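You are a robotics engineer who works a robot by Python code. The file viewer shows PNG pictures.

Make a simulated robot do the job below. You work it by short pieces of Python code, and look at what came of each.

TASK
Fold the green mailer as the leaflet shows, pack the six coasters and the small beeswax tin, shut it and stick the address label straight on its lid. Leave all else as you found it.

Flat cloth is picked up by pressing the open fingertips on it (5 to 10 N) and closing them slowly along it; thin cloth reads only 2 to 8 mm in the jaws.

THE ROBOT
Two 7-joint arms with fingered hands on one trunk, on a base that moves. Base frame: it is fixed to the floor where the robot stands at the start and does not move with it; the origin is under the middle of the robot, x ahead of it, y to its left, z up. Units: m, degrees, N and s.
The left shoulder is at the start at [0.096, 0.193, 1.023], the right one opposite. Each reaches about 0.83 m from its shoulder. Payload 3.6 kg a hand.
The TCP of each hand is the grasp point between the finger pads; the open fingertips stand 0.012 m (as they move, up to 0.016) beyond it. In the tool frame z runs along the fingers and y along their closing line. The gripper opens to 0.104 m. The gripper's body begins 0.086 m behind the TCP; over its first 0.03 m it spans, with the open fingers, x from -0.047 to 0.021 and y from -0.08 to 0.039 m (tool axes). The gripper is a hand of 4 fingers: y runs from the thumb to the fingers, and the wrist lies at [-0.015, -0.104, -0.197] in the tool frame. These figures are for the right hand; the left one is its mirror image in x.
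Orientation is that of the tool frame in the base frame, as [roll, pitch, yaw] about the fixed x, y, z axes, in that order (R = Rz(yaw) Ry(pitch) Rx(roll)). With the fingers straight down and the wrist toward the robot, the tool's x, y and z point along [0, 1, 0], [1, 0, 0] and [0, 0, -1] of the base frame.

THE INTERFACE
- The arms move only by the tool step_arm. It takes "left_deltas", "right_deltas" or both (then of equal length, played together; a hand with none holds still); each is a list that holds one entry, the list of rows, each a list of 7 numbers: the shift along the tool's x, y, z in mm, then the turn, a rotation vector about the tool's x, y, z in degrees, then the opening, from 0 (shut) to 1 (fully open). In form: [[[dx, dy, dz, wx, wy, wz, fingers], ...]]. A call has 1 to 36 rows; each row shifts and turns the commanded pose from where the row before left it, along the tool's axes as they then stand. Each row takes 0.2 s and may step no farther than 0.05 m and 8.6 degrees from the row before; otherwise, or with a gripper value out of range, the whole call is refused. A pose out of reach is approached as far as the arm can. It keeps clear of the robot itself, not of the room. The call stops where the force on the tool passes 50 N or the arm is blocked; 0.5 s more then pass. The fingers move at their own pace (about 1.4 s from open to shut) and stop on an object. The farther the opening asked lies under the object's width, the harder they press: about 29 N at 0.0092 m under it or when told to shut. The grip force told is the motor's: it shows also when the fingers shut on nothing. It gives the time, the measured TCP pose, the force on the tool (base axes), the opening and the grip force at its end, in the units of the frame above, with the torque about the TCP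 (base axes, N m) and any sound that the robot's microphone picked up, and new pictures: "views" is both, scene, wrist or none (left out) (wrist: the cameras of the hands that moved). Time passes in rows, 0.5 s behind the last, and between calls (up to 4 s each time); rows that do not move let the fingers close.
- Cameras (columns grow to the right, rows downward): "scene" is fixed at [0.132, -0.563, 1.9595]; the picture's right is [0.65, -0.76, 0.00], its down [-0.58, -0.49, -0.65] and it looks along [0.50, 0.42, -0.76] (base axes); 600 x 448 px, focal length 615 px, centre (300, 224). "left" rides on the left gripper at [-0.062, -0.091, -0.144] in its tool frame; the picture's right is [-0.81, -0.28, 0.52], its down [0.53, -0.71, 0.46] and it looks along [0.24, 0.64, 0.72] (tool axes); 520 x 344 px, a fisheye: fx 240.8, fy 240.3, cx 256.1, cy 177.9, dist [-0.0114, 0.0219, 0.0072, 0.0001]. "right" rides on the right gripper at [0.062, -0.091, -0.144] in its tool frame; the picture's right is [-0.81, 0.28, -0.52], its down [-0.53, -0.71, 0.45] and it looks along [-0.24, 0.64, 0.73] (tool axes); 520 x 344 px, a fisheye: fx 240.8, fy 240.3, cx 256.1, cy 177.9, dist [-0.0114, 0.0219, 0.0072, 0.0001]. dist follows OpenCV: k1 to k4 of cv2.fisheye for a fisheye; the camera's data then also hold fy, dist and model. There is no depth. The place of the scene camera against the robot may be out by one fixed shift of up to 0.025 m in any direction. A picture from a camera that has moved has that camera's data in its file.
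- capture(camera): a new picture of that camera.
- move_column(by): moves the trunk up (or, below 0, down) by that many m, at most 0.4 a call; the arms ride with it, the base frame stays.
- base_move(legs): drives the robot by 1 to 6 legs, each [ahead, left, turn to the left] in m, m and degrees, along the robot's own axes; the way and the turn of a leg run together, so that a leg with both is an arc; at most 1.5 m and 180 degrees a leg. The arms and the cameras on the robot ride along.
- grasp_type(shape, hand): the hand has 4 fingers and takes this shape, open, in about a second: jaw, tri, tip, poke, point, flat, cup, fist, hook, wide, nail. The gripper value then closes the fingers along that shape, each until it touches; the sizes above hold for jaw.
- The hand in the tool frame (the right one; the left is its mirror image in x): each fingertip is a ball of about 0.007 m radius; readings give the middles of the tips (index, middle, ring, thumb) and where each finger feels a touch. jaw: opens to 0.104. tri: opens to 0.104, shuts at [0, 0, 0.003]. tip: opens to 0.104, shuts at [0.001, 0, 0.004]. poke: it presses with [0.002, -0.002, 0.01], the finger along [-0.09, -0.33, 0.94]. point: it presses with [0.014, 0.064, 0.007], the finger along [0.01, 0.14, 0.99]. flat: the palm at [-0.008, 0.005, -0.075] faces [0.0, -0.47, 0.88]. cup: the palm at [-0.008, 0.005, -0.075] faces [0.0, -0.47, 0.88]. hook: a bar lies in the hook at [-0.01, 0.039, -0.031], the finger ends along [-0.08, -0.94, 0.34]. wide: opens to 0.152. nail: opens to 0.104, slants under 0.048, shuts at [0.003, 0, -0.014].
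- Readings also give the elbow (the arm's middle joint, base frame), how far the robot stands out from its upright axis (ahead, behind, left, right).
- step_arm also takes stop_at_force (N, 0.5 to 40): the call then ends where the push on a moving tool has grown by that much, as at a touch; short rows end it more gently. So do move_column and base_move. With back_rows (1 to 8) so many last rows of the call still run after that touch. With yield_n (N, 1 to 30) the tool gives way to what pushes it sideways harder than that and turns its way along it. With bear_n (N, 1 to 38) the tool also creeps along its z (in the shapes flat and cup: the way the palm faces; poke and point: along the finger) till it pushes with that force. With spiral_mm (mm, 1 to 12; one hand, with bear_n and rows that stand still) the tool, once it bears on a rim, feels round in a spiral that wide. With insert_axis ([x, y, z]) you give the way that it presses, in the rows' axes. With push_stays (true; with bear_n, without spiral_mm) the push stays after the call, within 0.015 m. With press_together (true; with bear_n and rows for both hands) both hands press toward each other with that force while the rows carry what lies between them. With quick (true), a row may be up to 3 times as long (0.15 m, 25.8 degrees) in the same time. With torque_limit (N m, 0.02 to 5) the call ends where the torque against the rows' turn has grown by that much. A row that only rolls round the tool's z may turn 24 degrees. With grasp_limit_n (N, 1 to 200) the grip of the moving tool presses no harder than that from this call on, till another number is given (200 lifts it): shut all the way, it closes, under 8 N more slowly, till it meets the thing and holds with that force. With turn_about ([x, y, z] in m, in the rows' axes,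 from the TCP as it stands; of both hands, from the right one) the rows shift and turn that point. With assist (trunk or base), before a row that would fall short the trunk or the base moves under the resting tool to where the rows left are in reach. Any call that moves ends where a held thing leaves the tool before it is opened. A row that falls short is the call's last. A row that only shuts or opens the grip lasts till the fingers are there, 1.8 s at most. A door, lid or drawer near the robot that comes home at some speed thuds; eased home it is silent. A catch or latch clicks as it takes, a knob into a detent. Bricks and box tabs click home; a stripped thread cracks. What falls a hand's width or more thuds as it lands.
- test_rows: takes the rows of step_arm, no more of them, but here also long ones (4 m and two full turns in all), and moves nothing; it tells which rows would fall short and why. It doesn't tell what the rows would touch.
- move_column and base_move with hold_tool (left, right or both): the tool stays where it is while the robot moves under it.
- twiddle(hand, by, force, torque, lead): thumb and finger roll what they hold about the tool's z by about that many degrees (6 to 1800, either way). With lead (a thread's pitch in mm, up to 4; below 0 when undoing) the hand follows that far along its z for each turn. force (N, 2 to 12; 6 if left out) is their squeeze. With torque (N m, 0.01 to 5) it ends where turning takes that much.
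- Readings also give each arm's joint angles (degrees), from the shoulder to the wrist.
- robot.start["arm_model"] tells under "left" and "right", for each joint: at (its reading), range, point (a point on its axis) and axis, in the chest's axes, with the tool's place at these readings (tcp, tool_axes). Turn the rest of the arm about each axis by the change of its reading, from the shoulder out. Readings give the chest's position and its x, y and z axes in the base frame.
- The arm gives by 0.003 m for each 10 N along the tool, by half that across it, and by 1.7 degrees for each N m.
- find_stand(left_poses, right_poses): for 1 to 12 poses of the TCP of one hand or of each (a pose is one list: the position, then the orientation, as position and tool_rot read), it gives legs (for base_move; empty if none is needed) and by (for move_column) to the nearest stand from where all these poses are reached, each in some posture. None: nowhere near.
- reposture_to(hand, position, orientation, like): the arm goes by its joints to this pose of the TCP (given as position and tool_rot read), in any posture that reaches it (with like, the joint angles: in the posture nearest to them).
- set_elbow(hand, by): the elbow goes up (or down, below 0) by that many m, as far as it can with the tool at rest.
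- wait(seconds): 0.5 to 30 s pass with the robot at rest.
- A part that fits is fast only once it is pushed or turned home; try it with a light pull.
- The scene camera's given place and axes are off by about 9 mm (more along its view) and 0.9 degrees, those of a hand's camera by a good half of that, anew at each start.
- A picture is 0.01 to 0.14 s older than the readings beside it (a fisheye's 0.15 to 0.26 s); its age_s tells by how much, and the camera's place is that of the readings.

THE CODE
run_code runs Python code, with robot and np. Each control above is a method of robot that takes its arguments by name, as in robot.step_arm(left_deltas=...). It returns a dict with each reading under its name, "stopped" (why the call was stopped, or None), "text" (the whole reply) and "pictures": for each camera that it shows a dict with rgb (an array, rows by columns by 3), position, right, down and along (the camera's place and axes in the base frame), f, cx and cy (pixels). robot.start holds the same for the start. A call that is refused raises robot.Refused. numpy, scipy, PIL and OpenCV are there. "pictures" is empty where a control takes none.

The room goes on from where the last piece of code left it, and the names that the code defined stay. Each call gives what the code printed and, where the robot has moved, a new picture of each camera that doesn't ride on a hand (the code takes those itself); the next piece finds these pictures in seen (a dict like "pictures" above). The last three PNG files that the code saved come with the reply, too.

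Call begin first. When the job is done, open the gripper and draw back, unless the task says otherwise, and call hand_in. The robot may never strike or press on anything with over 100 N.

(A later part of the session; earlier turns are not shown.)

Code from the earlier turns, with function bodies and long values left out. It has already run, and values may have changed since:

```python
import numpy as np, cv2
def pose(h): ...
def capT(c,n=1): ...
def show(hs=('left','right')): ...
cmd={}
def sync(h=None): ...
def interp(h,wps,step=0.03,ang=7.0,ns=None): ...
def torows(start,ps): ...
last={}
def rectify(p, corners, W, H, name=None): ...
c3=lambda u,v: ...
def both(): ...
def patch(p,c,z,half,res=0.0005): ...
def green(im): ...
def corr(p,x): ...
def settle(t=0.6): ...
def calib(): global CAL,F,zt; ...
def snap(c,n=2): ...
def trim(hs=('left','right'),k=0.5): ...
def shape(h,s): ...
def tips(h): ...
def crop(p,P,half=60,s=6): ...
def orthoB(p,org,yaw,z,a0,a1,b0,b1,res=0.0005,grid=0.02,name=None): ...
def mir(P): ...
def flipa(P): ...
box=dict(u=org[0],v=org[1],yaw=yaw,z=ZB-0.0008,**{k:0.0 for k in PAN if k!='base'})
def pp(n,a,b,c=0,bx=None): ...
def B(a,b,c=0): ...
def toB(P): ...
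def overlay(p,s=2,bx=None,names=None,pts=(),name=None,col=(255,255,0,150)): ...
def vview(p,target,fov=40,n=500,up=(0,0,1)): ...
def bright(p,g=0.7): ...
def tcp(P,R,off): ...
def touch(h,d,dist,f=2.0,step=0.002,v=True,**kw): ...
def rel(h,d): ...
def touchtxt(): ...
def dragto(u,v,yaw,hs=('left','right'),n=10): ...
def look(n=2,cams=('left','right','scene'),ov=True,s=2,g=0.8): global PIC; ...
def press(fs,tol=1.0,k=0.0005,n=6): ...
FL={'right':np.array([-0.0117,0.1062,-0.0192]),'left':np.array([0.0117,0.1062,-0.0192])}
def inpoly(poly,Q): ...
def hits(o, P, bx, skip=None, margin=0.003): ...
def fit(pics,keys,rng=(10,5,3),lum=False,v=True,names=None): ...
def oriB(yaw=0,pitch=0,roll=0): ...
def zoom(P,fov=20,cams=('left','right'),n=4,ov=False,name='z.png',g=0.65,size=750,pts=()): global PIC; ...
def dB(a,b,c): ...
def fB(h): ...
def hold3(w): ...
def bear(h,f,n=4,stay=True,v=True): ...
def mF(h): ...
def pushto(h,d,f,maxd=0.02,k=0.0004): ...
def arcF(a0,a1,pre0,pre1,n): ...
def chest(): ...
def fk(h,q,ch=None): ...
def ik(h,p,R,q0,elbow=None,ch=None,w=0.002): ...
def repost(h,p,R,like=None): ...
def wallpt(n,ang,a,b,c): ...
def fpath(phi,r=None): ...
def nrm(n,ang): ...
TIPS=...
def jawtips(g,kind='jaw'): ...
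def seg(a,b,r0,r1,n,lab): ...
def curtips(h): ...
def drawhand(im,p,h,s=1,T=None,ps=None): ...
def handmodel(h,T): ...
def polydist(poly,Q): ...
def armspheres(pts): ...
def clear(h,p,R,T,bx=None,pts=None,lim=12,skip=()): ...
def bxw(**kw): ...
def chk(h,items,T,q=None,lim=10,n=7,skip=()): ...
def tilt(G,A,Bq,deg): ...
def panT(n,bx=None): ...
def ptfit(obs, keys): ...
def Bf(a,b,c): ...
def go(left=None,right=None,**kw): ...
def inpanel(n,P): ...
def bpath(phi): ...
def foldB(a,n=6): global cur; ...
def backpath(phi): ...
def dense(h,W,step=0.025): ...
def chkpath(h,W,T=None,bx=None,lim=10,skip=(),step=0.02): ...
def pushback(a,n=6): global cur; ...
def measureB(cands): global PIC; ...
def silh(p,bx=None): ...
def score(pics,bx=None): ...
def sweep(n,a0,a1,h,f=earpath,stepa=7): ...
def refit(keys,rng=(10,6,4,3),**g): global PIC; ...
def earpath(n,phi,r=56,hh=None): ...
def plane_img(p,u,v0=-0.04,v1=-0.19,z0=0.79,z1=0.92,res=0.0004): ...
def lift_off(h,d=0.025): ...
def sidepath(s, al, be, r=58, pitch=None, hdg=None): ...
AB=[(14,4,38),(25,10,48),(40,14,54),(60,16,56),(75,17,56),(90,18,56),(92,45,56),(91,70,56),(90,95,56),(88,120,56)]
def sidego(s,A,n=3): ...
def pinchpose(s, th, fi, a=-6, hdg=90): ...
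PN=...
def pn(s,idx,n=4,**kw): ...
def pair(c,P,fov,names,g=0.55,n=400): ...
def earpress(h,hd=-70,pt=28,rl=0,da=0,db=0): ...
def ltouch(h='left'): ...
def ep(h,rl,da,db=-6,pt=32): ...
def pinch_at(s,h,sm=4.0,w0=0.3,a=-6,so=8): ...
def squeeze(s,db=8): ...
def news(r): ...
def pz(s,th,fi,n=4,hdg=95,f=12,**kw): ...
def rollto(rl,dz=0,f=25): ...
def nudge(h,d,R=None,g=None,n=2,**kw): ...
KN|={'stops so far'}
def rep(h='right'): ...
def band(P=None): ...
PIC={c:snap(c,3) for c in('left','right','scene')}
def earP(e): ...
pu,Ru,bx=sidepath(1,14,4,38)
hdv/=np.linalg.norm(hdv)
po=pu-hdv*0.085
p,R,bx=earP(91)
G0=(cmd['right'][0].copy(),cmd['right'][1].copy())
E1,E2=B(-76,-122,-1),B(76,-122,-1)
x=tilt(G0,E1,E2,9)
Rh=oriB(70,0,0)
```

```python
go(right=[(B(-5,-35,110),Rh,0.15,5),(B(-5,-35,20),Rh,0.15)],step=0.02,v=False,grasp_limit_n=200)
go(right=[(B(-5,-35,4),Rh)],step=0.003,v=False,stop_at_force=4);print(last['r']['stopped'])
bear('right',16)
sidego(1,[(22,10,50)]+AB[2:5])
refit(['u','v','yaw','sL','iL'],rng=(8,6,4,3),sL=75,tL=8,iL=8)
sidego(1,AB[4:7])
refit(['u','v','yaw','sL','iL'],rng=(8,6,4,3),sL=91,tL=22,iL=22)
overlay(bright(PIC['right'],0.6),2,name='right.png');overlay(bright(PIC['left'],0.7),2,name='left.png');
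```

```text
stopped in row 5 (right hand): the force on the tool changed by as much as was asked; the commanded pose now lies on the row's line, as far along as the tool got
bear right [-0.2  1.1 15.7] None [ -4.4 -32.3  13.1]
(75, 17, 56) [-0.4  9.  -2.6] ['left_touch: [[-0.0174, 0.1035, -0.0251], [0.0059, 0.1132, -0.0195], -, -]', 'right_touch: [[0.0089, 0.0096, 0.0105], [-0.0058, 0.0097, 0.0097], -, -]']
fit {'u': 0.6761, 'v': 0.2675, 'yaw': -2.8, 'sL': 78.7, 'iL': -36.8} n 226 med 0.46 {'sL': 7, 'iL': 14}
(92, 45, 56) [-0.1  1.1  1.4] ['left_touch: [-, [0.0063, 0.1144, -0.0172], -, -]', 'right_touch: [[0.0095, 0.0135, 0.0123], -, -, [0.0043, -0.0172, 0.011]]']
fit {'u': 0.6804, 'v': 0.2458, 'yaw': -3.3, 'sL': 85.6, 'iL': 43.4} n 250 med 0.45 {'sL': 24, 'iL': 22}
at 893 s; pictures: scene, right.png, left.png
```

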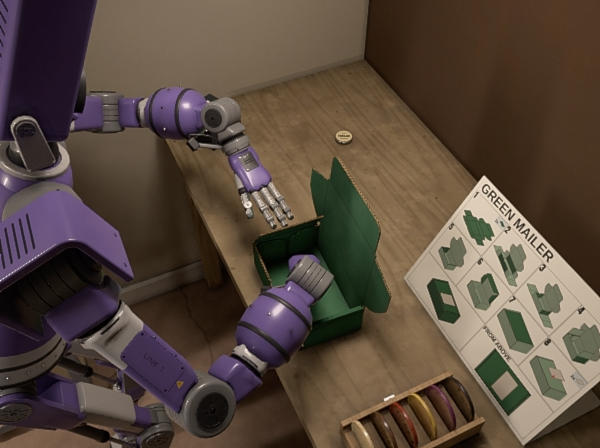

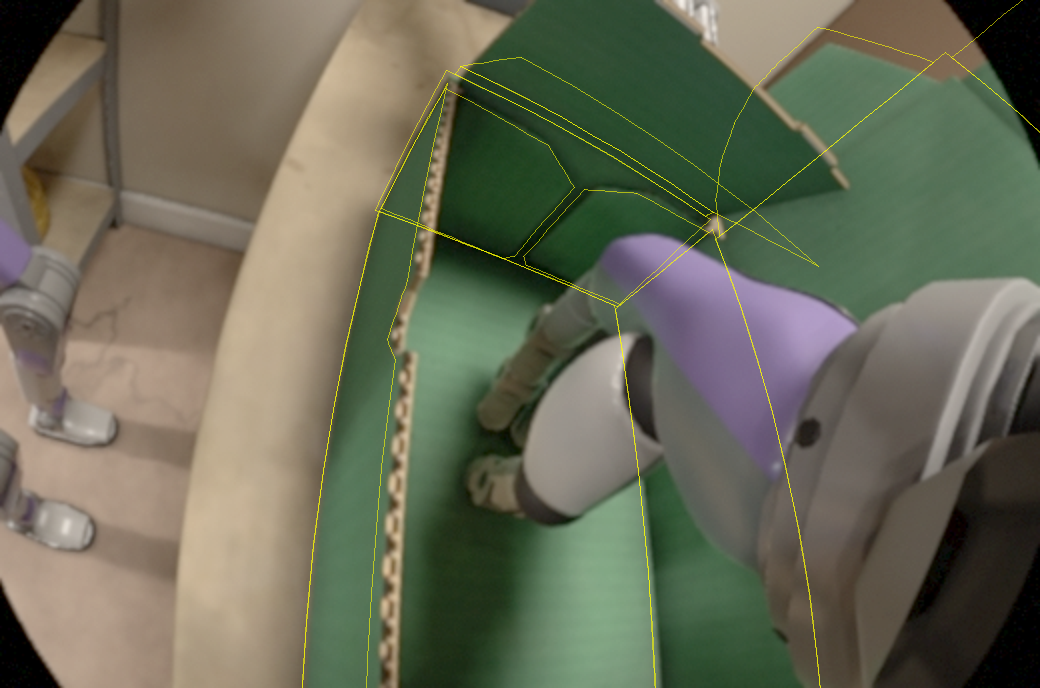

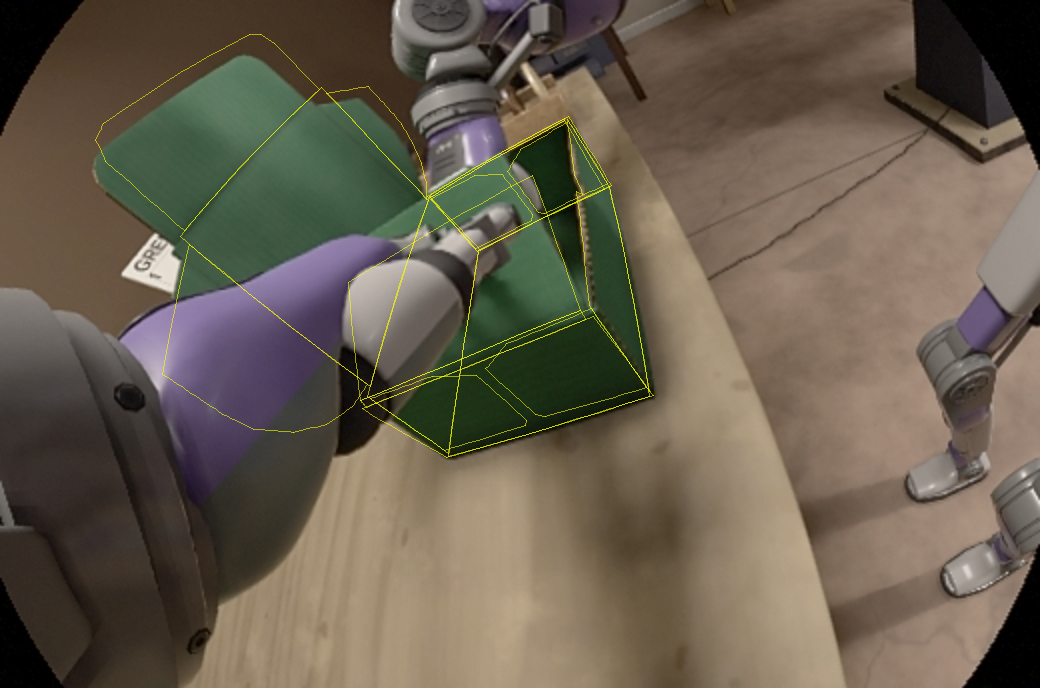

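```python
box.update(sL=90,tL=20,iL=20,lid=-8)
refit(['lid','wL','sL','iL'],rng=(14,10,6,4,3))
refit(['u','v','yaw','lid','wL','wR','tuck','sL','iL'],rng=(6,4,3))
overlay(bright(PIC['right'],0.6),2,name='right.png');overlay(bright(PIC['left'],0.7),2,name='left.png');
overlay(vview(bright(PIC['scene'],0.6),B(50,100,100),16,450),2,names=[],name='scene.png');print(box)
```

```text
fit {'lid': -7.2, 'wL': 3.3, 'sL': 84.8, 'iL': 24.4} n 369 med 0.56 {'lid': 17, 'wL': 17, 'sL': 33, 'iL': 28}
fit {'u': 0.6801, 'v': 0.2453, 'yaw': -3.2, 'lid': -7.2, 'wL': 3.1, 'wR': -2.4, 'tuck': 3.6, 'sL': 84.8, 'iL': 24.2} n 376 med 0.52 {'lid': 18, 'wL': 15, 'wR': 25, 'tuck': 46, 'sL': 35, 'iL': 25}
{'u': 0.6800916654374161, 'v': 0.24532618155080785, 'yaw': -3.1972073369959, 'z': 0.801, 'F': 90, 'B': 90, 'lid': -7.245080156679693, 'tuck': 3.600274790135422, 'wL': 3.131793833861688, 'wR': -2.3723936643249655, 'eBL': 90.32720948578135, 'eBR': 90, 'eFL': 92.31178795550964, 'eFR': 90, 'sL': 84.84191149370065, 'tL': 20, 'iL': 24.22024290820529, 'sR': 90.47570319318541, 'tR': 90, 'iR': 90, 'roll': 0, 'pit': 0}
at 894 s; pictures: scene, right.png, left.png, scene.png
```

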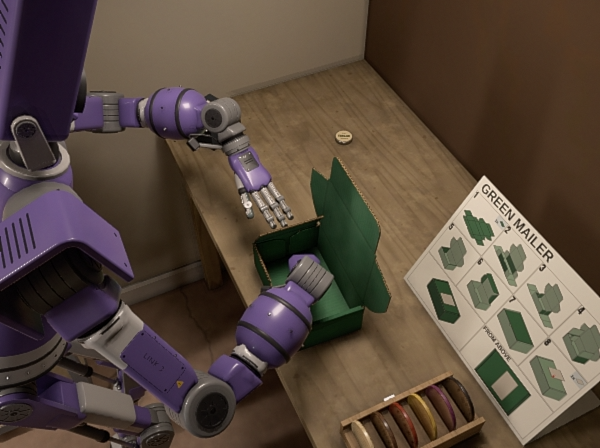

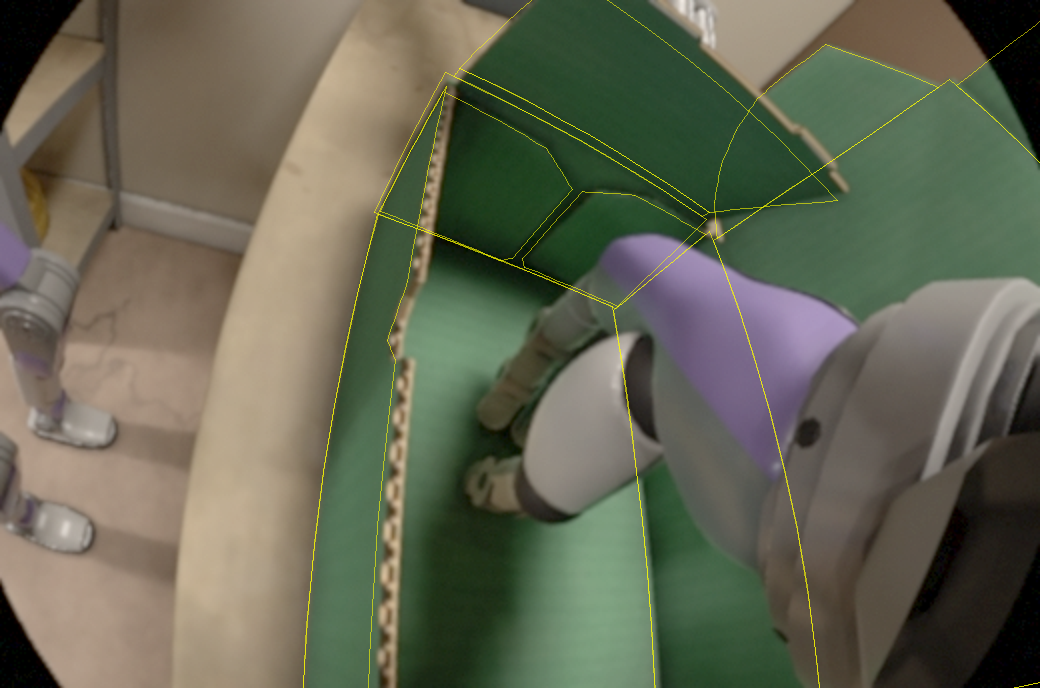

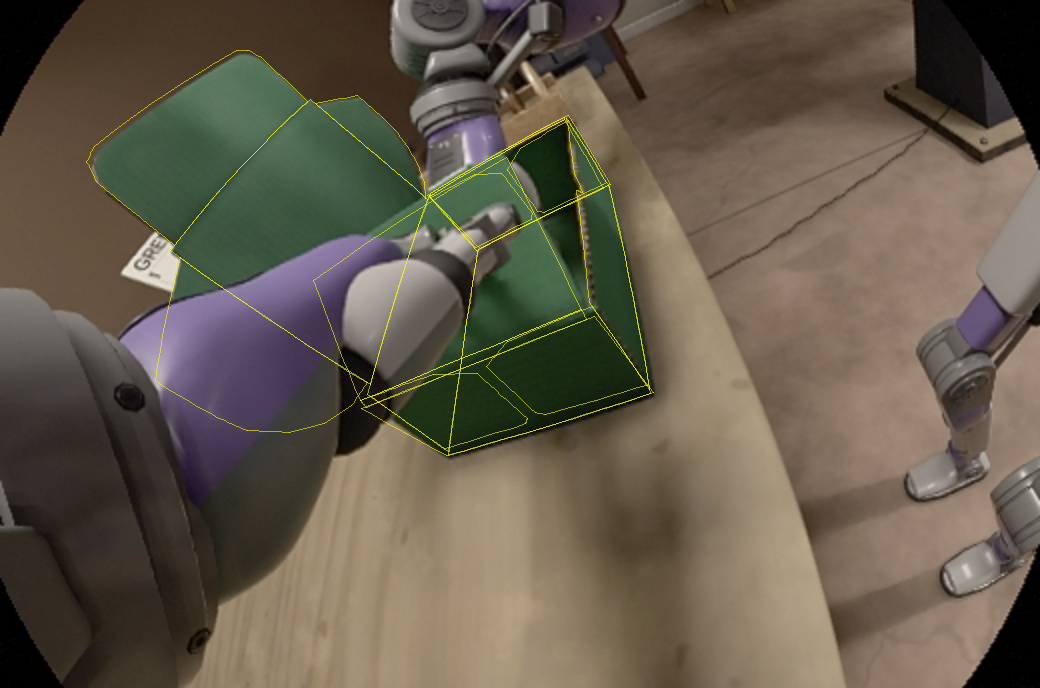

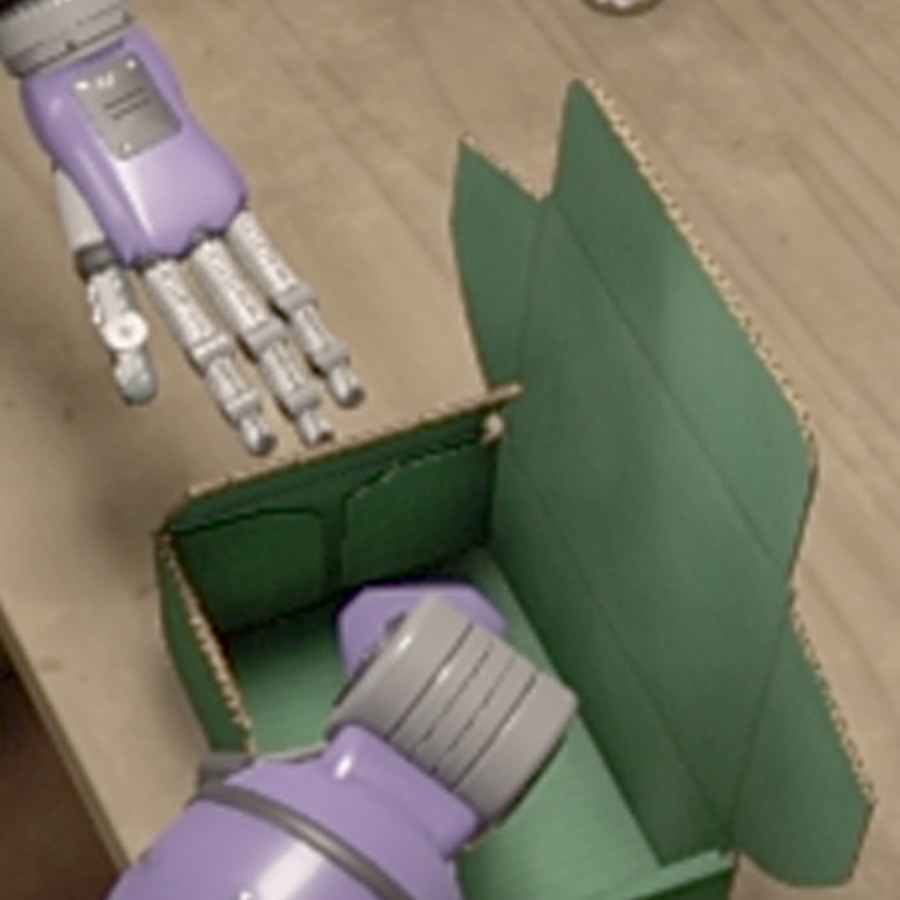

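```python
print(toB(pose('right')[0]),[toB(t).round() for t in tips('left')])
sidego(1,[(88,42,56),(78,25,56),(62,15,56)])
lift_off('right',0.012)
refit(['u','v','yaw','sL','iL'],rng=(10,6,4,3),sL=65,tL=10,iL=10)
Rh=oriB(70,0,0)
go(right=[(B(-5,-40,22),Rh,0.15)],step=0.015,v=False)
go(right=[(B(-5,-40,4),Rh)],step=0.003,v=False,stop_at_force=4)
bear('right',18)
sidego(1,[(62,15,56),(78,20,56),(90,30,56),(91,50,56)])
sidego(1,[(91,50,56),(90,72,56)])
refit(['u','v','yaw','sL','iL'],rng=(8,6,4,3),sL=90,tL=35,iL=33)
overlay(bright(PIC['right'],0.6),2,names=[],name='right.png');overlay(bright(PIC['left'],0.7),2,name='left.png');
```

```text
[-13.6685   8.6276  14.6   ] [array([-33., 108., 136.]), array([-10., 104., 132.]), array([ 10., 118., 136.]), array([-73., 141., 153.])]
(62, 15, 56) [-0.   0.2  0.2] ['right_touch: [-, -, -, [0.0048, -0.0177, 0.0121]]']
fit {'u': 0.6803, 'v': 0.2438, 'yaw': -3.4, 'sL': 63.1, 'iL': 4.0} n 321 med 0.51 {'sL': 18, 'iL': 23}
bear right [-1.8 -1.1 18.6] None [ -6.  -38.6  15.1]
(91, 50, 56) [0.4 2.  0.8] ['left_touch: [-, [0.01, 0.1104, -0.0149], -, -]', 'right_touch: [[0.01, 0.0164, 0.0125], -, -, [0.0046, -0.0189, 0.012]]']
(90, 72, 56) [0.2 1.2 1.2] ['left_touch: [-, [0.01, 0.1101, -0.019], -, -]', 'right_touch: [[0.0097, 0.0151, 0.0124], -, -, [0.0039, -0.0182, 0.0123]]']
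fit {'u': 0.6794, 'v': 0.2453, 'yaw': -3.2, 'sL': 92.1, 'iL': 33.6} n 371 med 0.61 {'sL': 27, 'iL': 30}
at 907 s; pictures: scene, right.png, left.png
```

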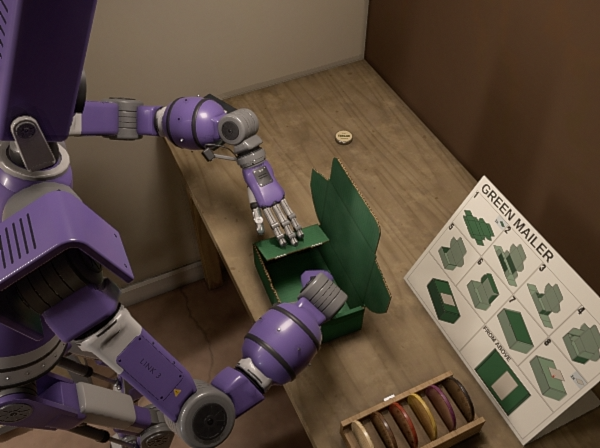

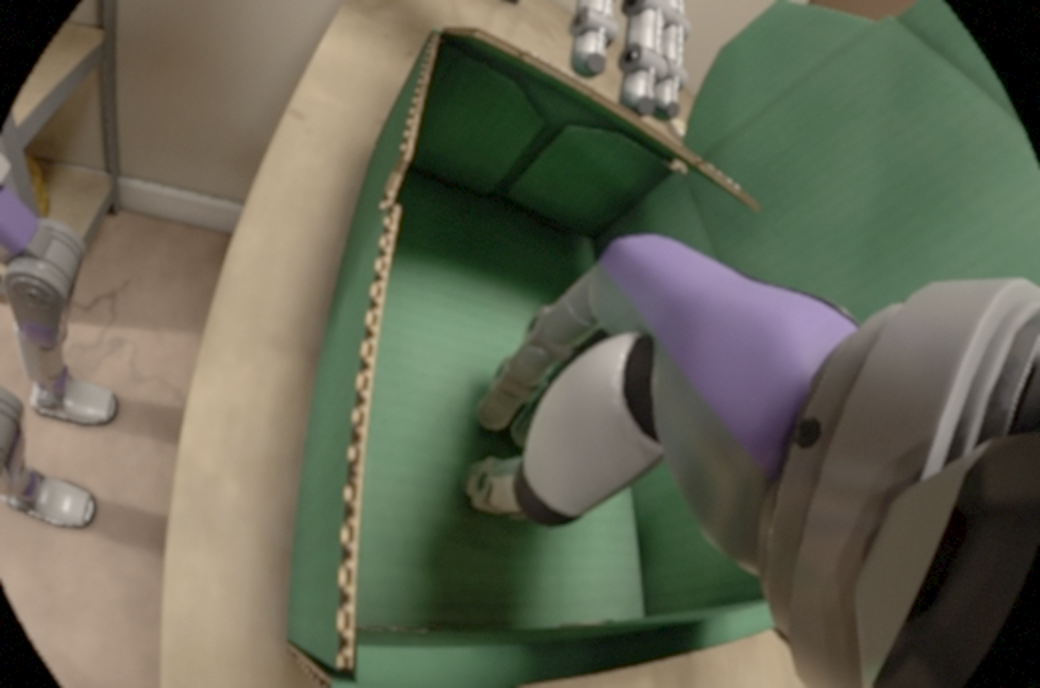

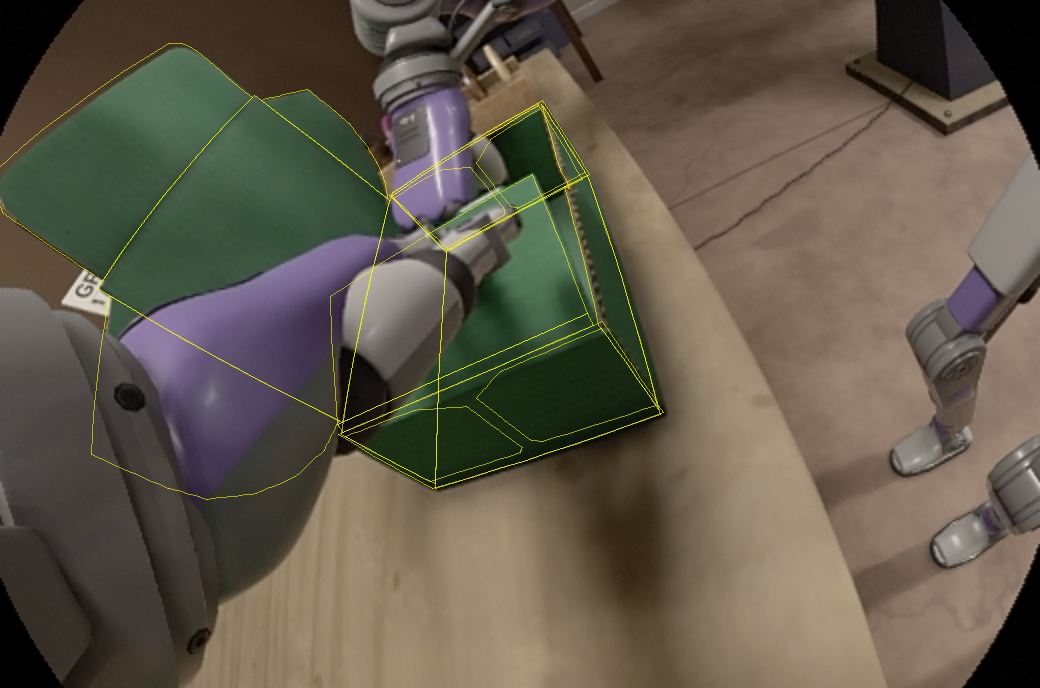

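```python
sidego(1,[(90,72,56),(90,85,56),(90,97,56)],n=2)
if mF('left')[2]<6:
    sidego(1,[(90,97,56),(90,110,56),(89,122,56)],n=2)
refit(['u','v','yaw','sL','iL'],rng=(8,6,4,3),sL=90,tL=60,iL=57)
overlay(bright(PIC['right'],0.6),2,name='right.png');overlay(bright(PIC['left'],0.7),2,name='left.png');
```

```text
(90, 97, 56) [ 0.3 -0.2  1.5] ['left_touch: [[-0.0114, 0.0962, -0.0182], -, [0.0332, 0.0985, -0.0189], -]', 'right_touch: [[0.0111, 0.0157, 0.0116], -, -, [0.0029, -0.0177, 0.0117]]']
(89, 122, 56) [ 0.6 -1.   1.3] ['left_touch: [-, [0.0107, 0.1047, -0.0135], [0.0327, 0.096, -0.0185], -]', 'right_touch: [[0.0098, 0.0162, 0.0126], -, -, [0.0031, -0.0187, 0.0117]]']
fit {'u': 0.6805, 'v': 0.2456, 'yaw': -3.6, 'sL': 89.1, 'iL': 65.4} n 317 med 0.68 {'sL': 27, 'iL': 17}
at 911 s; pictures: scene, right.png, left.png
```

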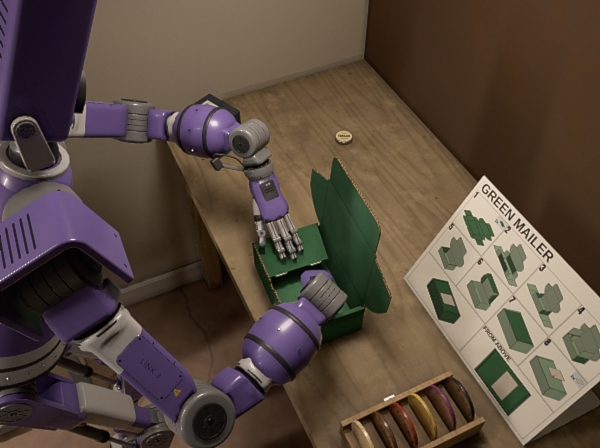

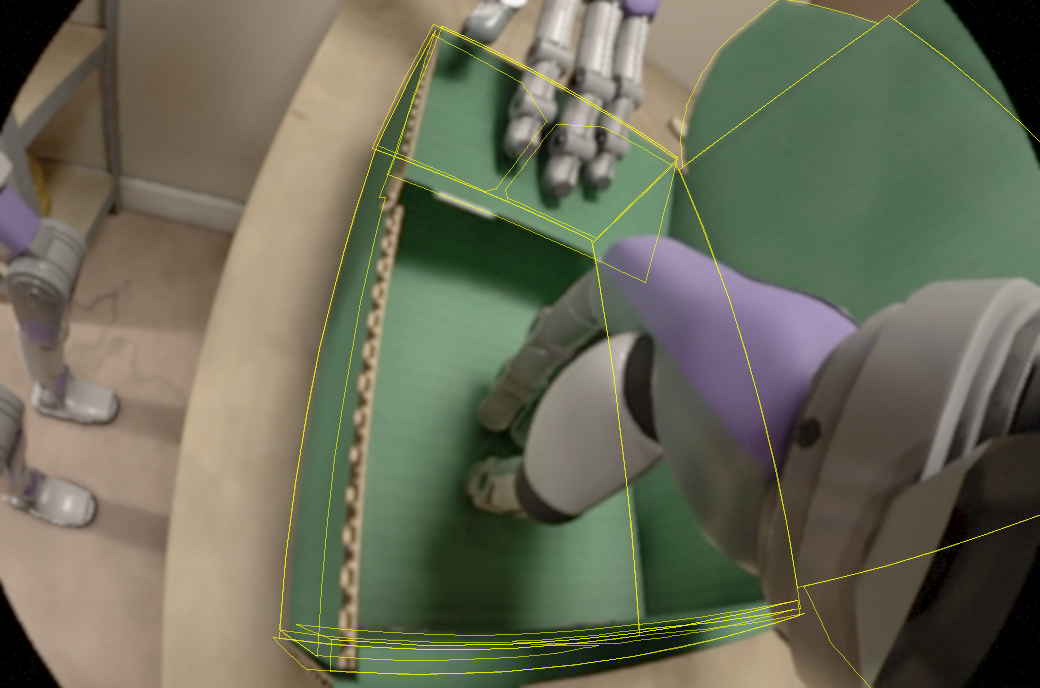

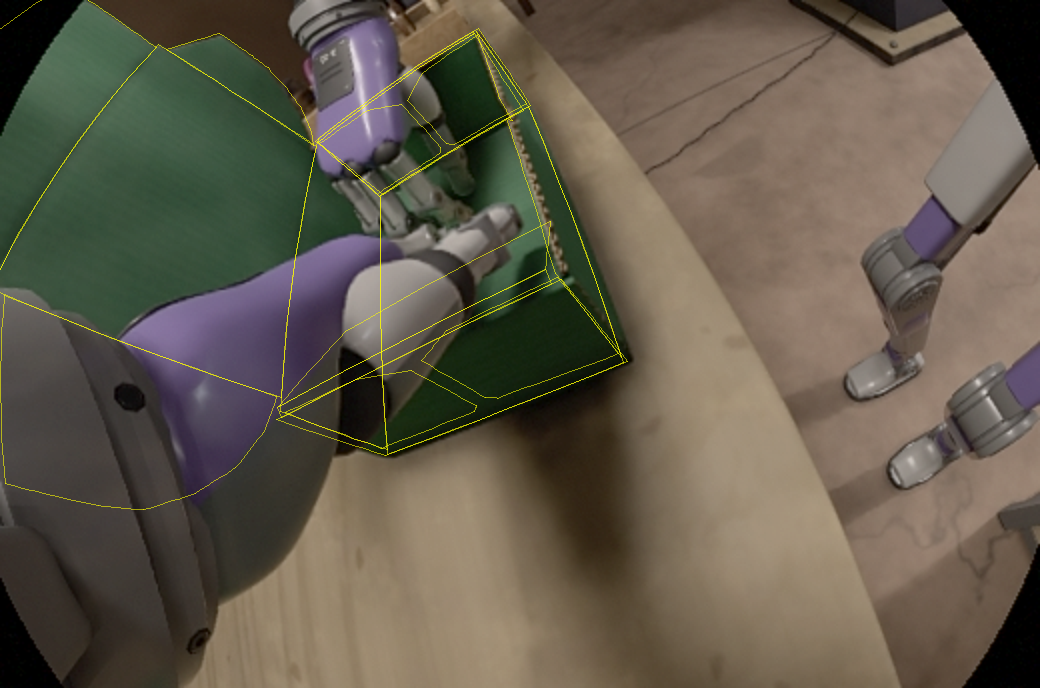

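```python
p,R=cmd['left']
go(left=[(p+dB(0,5,30),None),(p+dB(0,35,70),None),(p+dB(0,70,90),None)],step=0.012,v=False)
shape('left','jaw')
refit(['sL','iL'],rng=(12,8,6,4,3),sL=72,tL=42,iL=42)
PN[3]=((-9,60),(60,90),(90,90))
q=None
for th,fi,(al,be) in PN[:7]:
    p,R,g=pinchpose(1,th,fi)
    q=chk('left',[(f'{al},{be} g{g:.2f}',p,R,bxw(sL=al,tL=be/2,iL=be/2))],jawtips(g),q=q,lim=8,skip=('iL','sL','eFL','eBL'))
p,R,g=pinchpose(1,*PN[0][:2]);chk('left',[('start',p,R,None)],jawtips(g),lim=12)
overlay(bright(PIC['right'],0.6),2,name='right.png');
```

```text
fit {'sL': 71.4, 'iL': 33.8} n 356 med 0.56 {'sL': 18, 'iL': 32}
72,83 g0.61 ikerr 0 [ 61  26 -37  84 -84  74 115] elb [0.45 0.68 1.01] 
74,85 g0.58 ikerr 0 [ 59  25 -36  81 -83  73 111] elb [0.45 0.67 1.  ] tL/thumbtip:7
84,88 g0.58 ikerr 0 [ 59  23 -38  80 -85  72 111] elb [0.45 0.66 1.  ] tL/thumb:8
90,90 g0.58 ikerr 0 [ 60  21 -40  80 -88  70 112] elb [0.45 0.65 1.  ] tL/thumb:4
90,113 g0.52 ikerr 0 [ 63  21 -45  81 -97  72 120] elb [0.46 0.65 1.01] tL/thumb:3
90,131 g0.43 ikerr 0 [  65   20  -49   82 -103   73  125] elb [0.47 0.64 1.02] tL/thumb:3
90,150 g0.31 ikerr 0 [  67   19  -52   81 -107   75  128] elb [0.48 0.64 1.02] tL/thumb:4
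start ikerr 0 [ 61  26 -37  84 -84  74 115] elb [0.45 0.68 1.01] iL/middletip:1 iL/indextip:2 iL/ringtip:5 iL/middle:8 iL/index:9
at 916 s; pictures: scene, right.png
```

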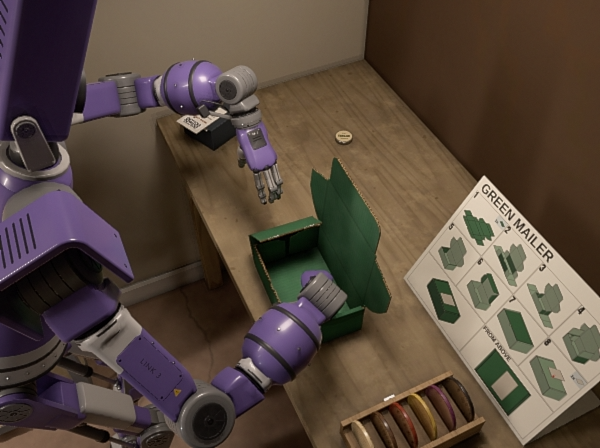

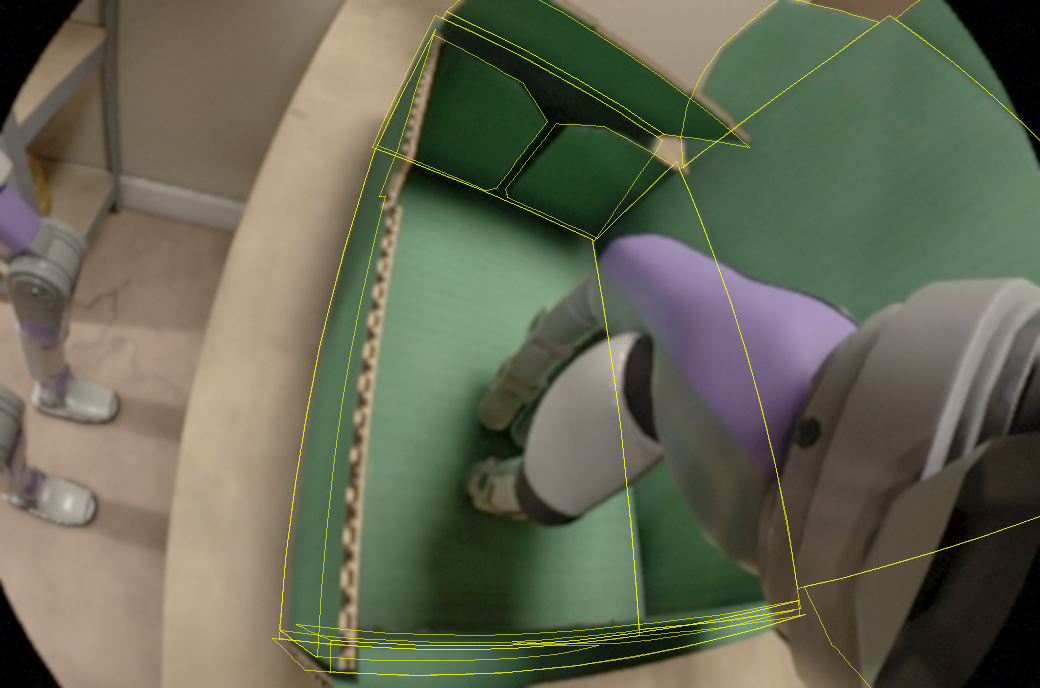

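```python
p,R,g=pinchpose(1,*PN[0][:2])
go(left=[(p+dB(0,25,30),R,g,6),(p+dB(0,0,6),R,g)],step=0.02,v=False,grasp_limit_n=200)
pn(1,[1,2,3],stop_at_force=10);news(last['r'])
pn(1,[4,5],stop_at_force=10);news(last['r'])
if not last['r']['stopped']:
    pz(1,(-7,40),(39,40),hdg=92)
if not last['r']['stopped']:
    pz(1,(-7,33),(27,33),hdg=94)
box.update(sL=90,tL=82,iL=82)
look()
```

```text
(90, 90) [-0.3  1.   1.2] w 0.0607 gf 0.0 ['left_touch: [-, [0.0155, 0.0354, 0.012], -, [0.0001, -0.0324, 0.0057]]', 'right_touch: [[0.0106, 0.0161, 0.0119], -, -, [0.0027, -0.0192, 0.0124]]'] None
NEWS ['right_still pressing with: 18', "left joints allow a turn about the tool's z of: [360.0, -70.0]"]
(90, 131) [-0.2  1.6  3.5] w 0.0428 gf 0.8 ['left_touch: [[-0.0061, 0.0226, 0.0082], -, [0.0286, 0.0217, 0.006], [-0.0002, -0.023, 0.0043]]', 'right_touch: [[0.0107, 0.0149, 0.0124], -, -, [0.0038, -0.0186, 0.0119]]'] None
NEWS ['right_still pressing with: 18', "left joints allow a turn about the tool's z of: [360.0, -50.0]"]
NEWS ['right_still pressing with: 18', "left joints allow a turn about the tool's z of: [80.0, -50.0]"]
(-7, 40) (39, 40) F [-1.   5.8  5.6] other [-0.5 -1.5 17.5] w 0.0286 gf 3.3 sep [41.1 42.2 40. ] None 
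    [[-0.0055, 0.0135, 0.0055], None, None, [-0.0006, -0.0157, 0.0033]] [array([-13.8,  88.9,  42. ]), array([ 3.6, 87.3, 42.8]), array([21. , 89. , 45.8]), array([ -7.2, 129.8,  43.2])]
NEWS ['right_still pressing with: 18', "left joints allow a turn about the tool's z of: [80.0, -60.0]"]
(-7, 33) (27, 33) F [ 0.6  4.7 12.2] other [-0.2 -2.4 18.9] w 0.024 gf 15.4 sep [34.6 34.7 32. ] None 
    [[-0.0061, 0.0119, 0.004], [0.0104, 0.0111, 0.0039], [0.0271, 0.0084, 0.0015], [-0.0004, -0.0131, 0.0025]] [array([-14.7,  95.6,  38.8]), array([ 1.9, 94.5, 40. ]), array([17.8, 96.2, 42.9]), array([ -7.1, 129.8,  39.1])]
at 929 s; pictures: scene, left.png, right.png, scene.png
```

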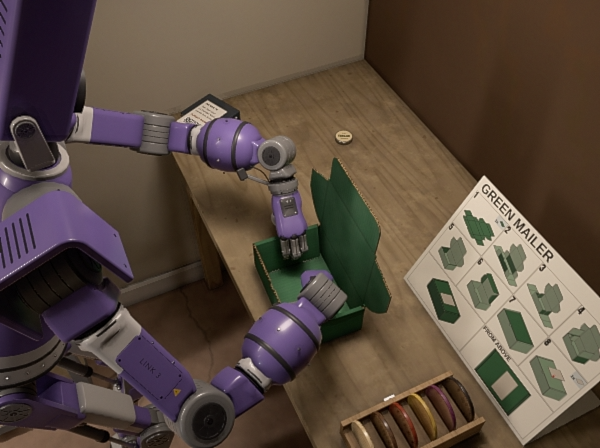

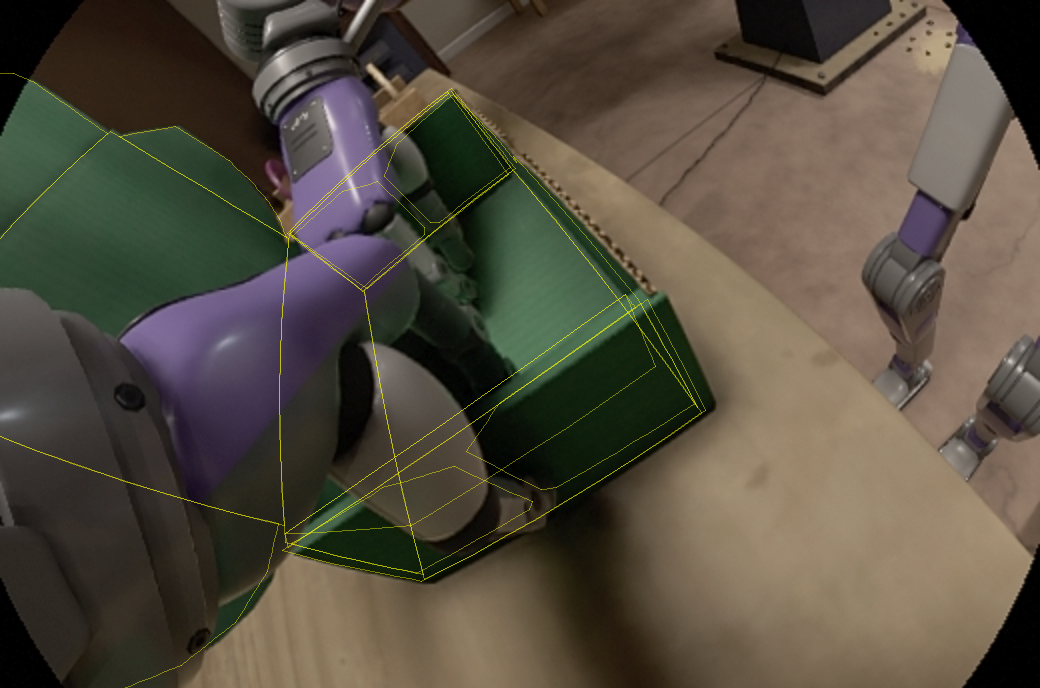

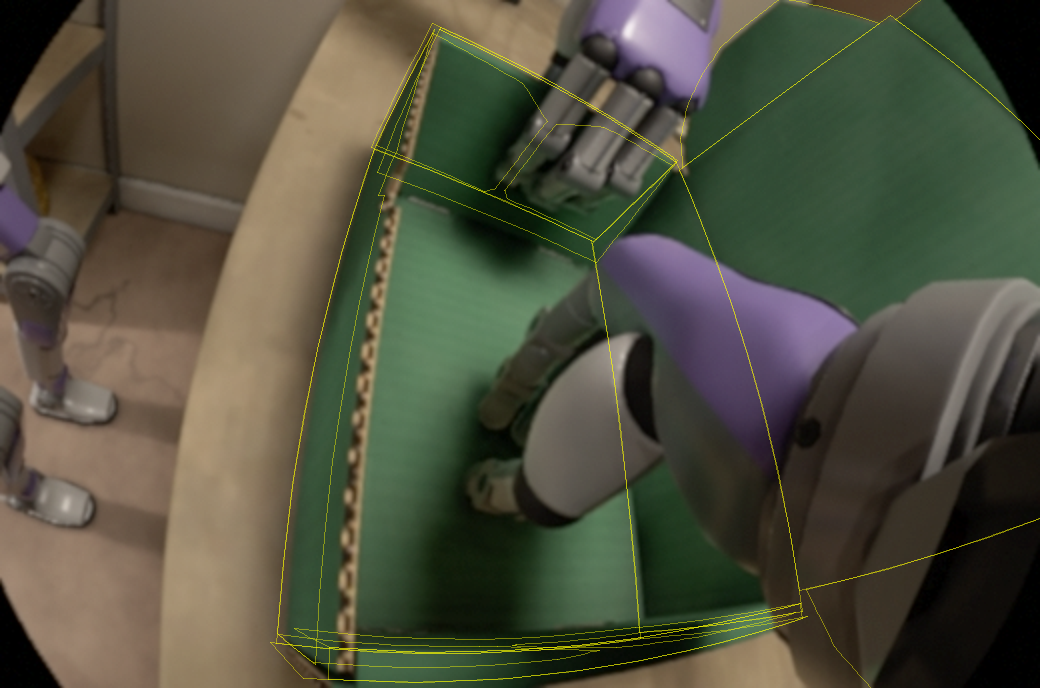

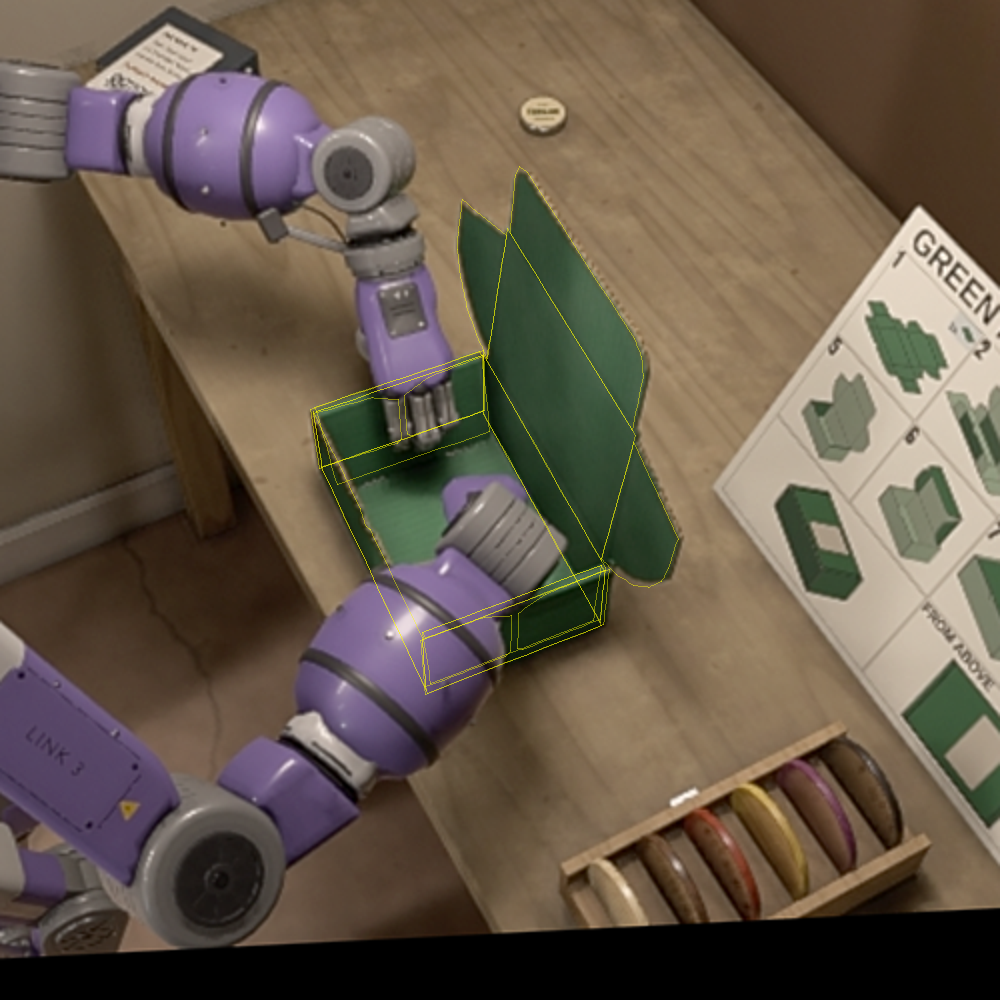

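```python
KN|={'right_still pressing with','left_still pressing with',"left joints allow a turn about the tool's z of"}
PIC['right']=snap('right',6);box.update(tL=78,iL=80)
pair('right',B(-35,90,5),22,['sL','iL','base'],g=0.5).save('a.png')
PIC['left']=snap('left',6)
pair('left',B(-60,118,75),30,['sL','tL','iL','F'],g=0.5).save('b.png')
print(toB(PIC['right']['position']),toB(PIC['left']['position']))
```

```text
[ -89.0771 -108.6656  163.7423] [-66.3492 202.3789 184.7095]
at 929 s; pictures: a.png, b.png
```

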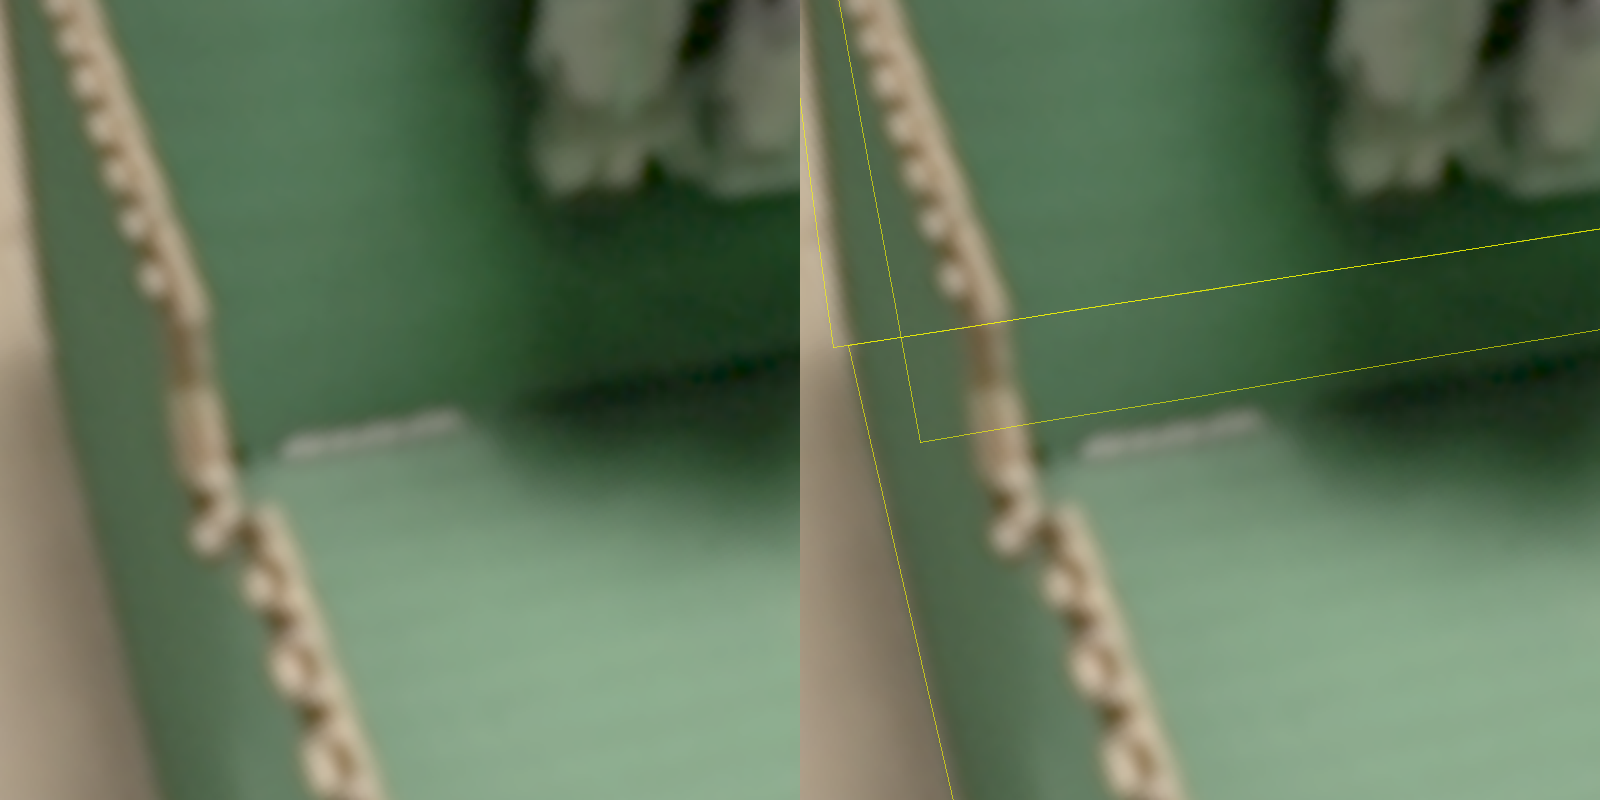

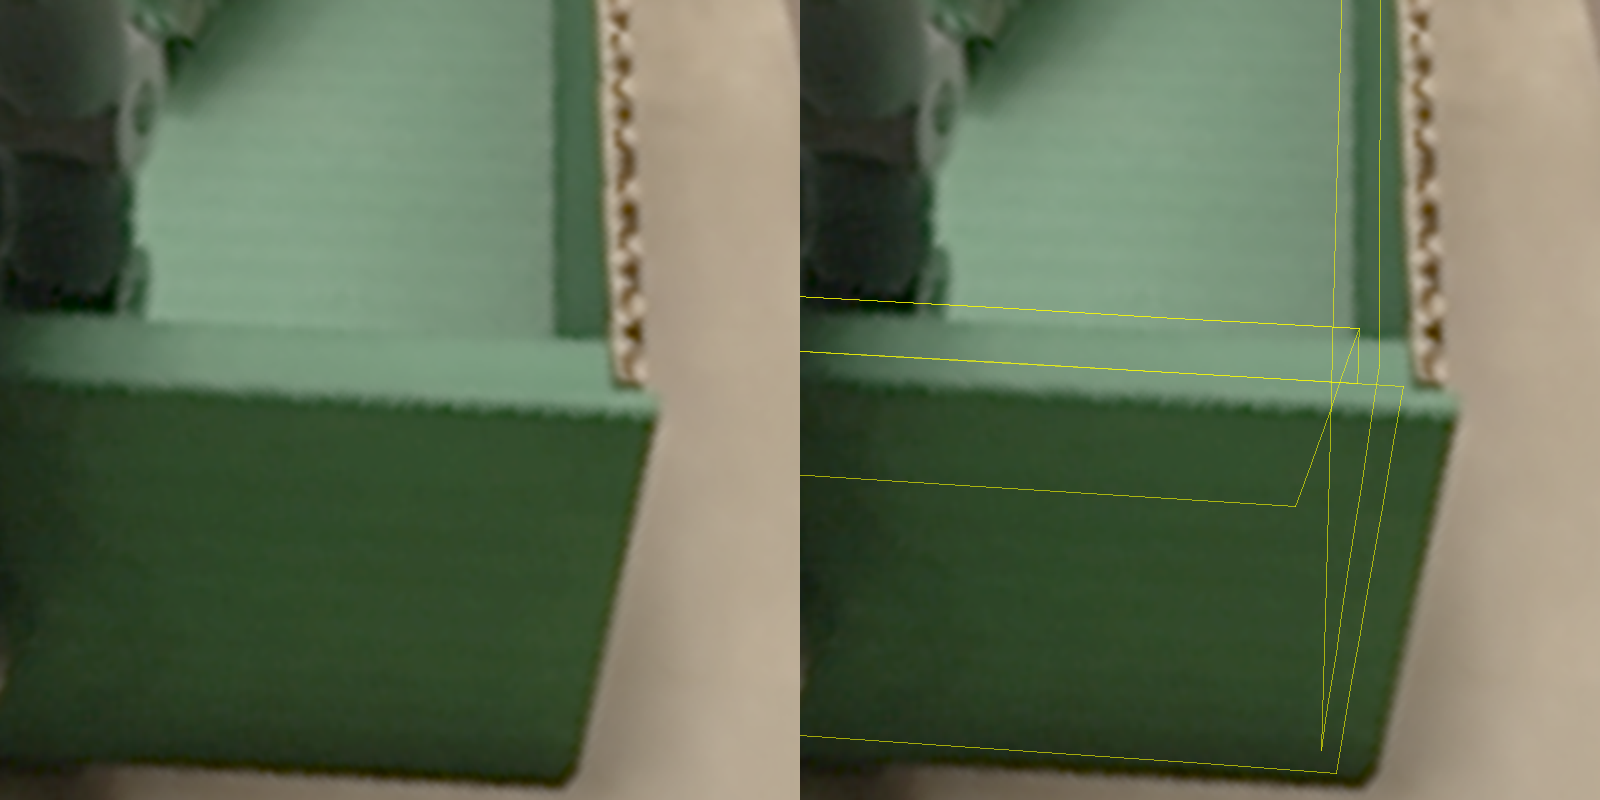

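```python
pz(1,(-9,36),(37,37),hdg=94)
pz(1,(-9,17),(42,21),hdg=94)
pz(1,(-8,17),(33,21),hdg=94)
pz(1,(-8,17),(25,22),hdg=94)
```

```text
(-9, 36) (37, 37) F [0.1 1.6 1. ] other [-1.1 -1.3 19. ] w 0.0314 gf 0.0 sep [43.6 42.5 38.9] None 
    [[-0.0061, 0.0156, 0.006], [0.0105, 0.0131, 0.0045], None, [0.0008, -0.0159, 0.0034]] [array([-15.7,  86.5,  37. ]), array([ 1.5, 86.6, 37.7]), array([17.4, 89.3, 40.8]), array([ -6.8, 129.6,  36. ])]
(-9, 17) (42, 21) F [-0.3  2.1  2.4] other [-0.6 -1.5 16.5] w 0.0351 gf 5.7 sep [48.9 47.8 46.2] None 
    [[-0.0063, 0.0189, 0.0066], None, None, [0.0002, -0.0191, 0.0033]] [array([-14.9,  80.9,  19.5]), array([ 2.2, 80.9, 19.7]), array([18. , 81.7, 23.8]), array([ -5.9, 129.3,  17.5])]
(-8, 17) (33, 21) F [0.5 3.9 0.7] other [-1.  -2.  17.5] w 0.0289 gf 4.8 sep [42.1 41.2 38.2] None 
    [[-0.0072, 0.0147, 0.005], None, [0.0277, 0.0109, 0.0022], [0.0008, -0.0151, 0.0037]] [array([-16.1,  88.4,  21. ]), array([ 1. , 88. , 20.2]), array([17.1, 90.2, 22.9]), array([ -6.9, 129.7,  16.6])]
(-8, 17) (25, 22) F [-0.6  1.7  0.3] other [-0.2 -1.4 17.2] w 0.022 gf 11.5 sep [35.2 33.8 32.2] None 
    [[-0.0071, 0.0133, 0.0034], [0.0109, 0.0115, 0.0038], [0.0274, 0.0094, -0.0002], [0.0011, -0.0118, 0.0031]] [array([-15.6,  95.3,  21.9]), array([ 2.7, 95.5, 22. ]), array([19. , 96.5, 24.9]), array([ -6.1, 129.8,  18. ])]
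at 937 s; pictures: scene
```

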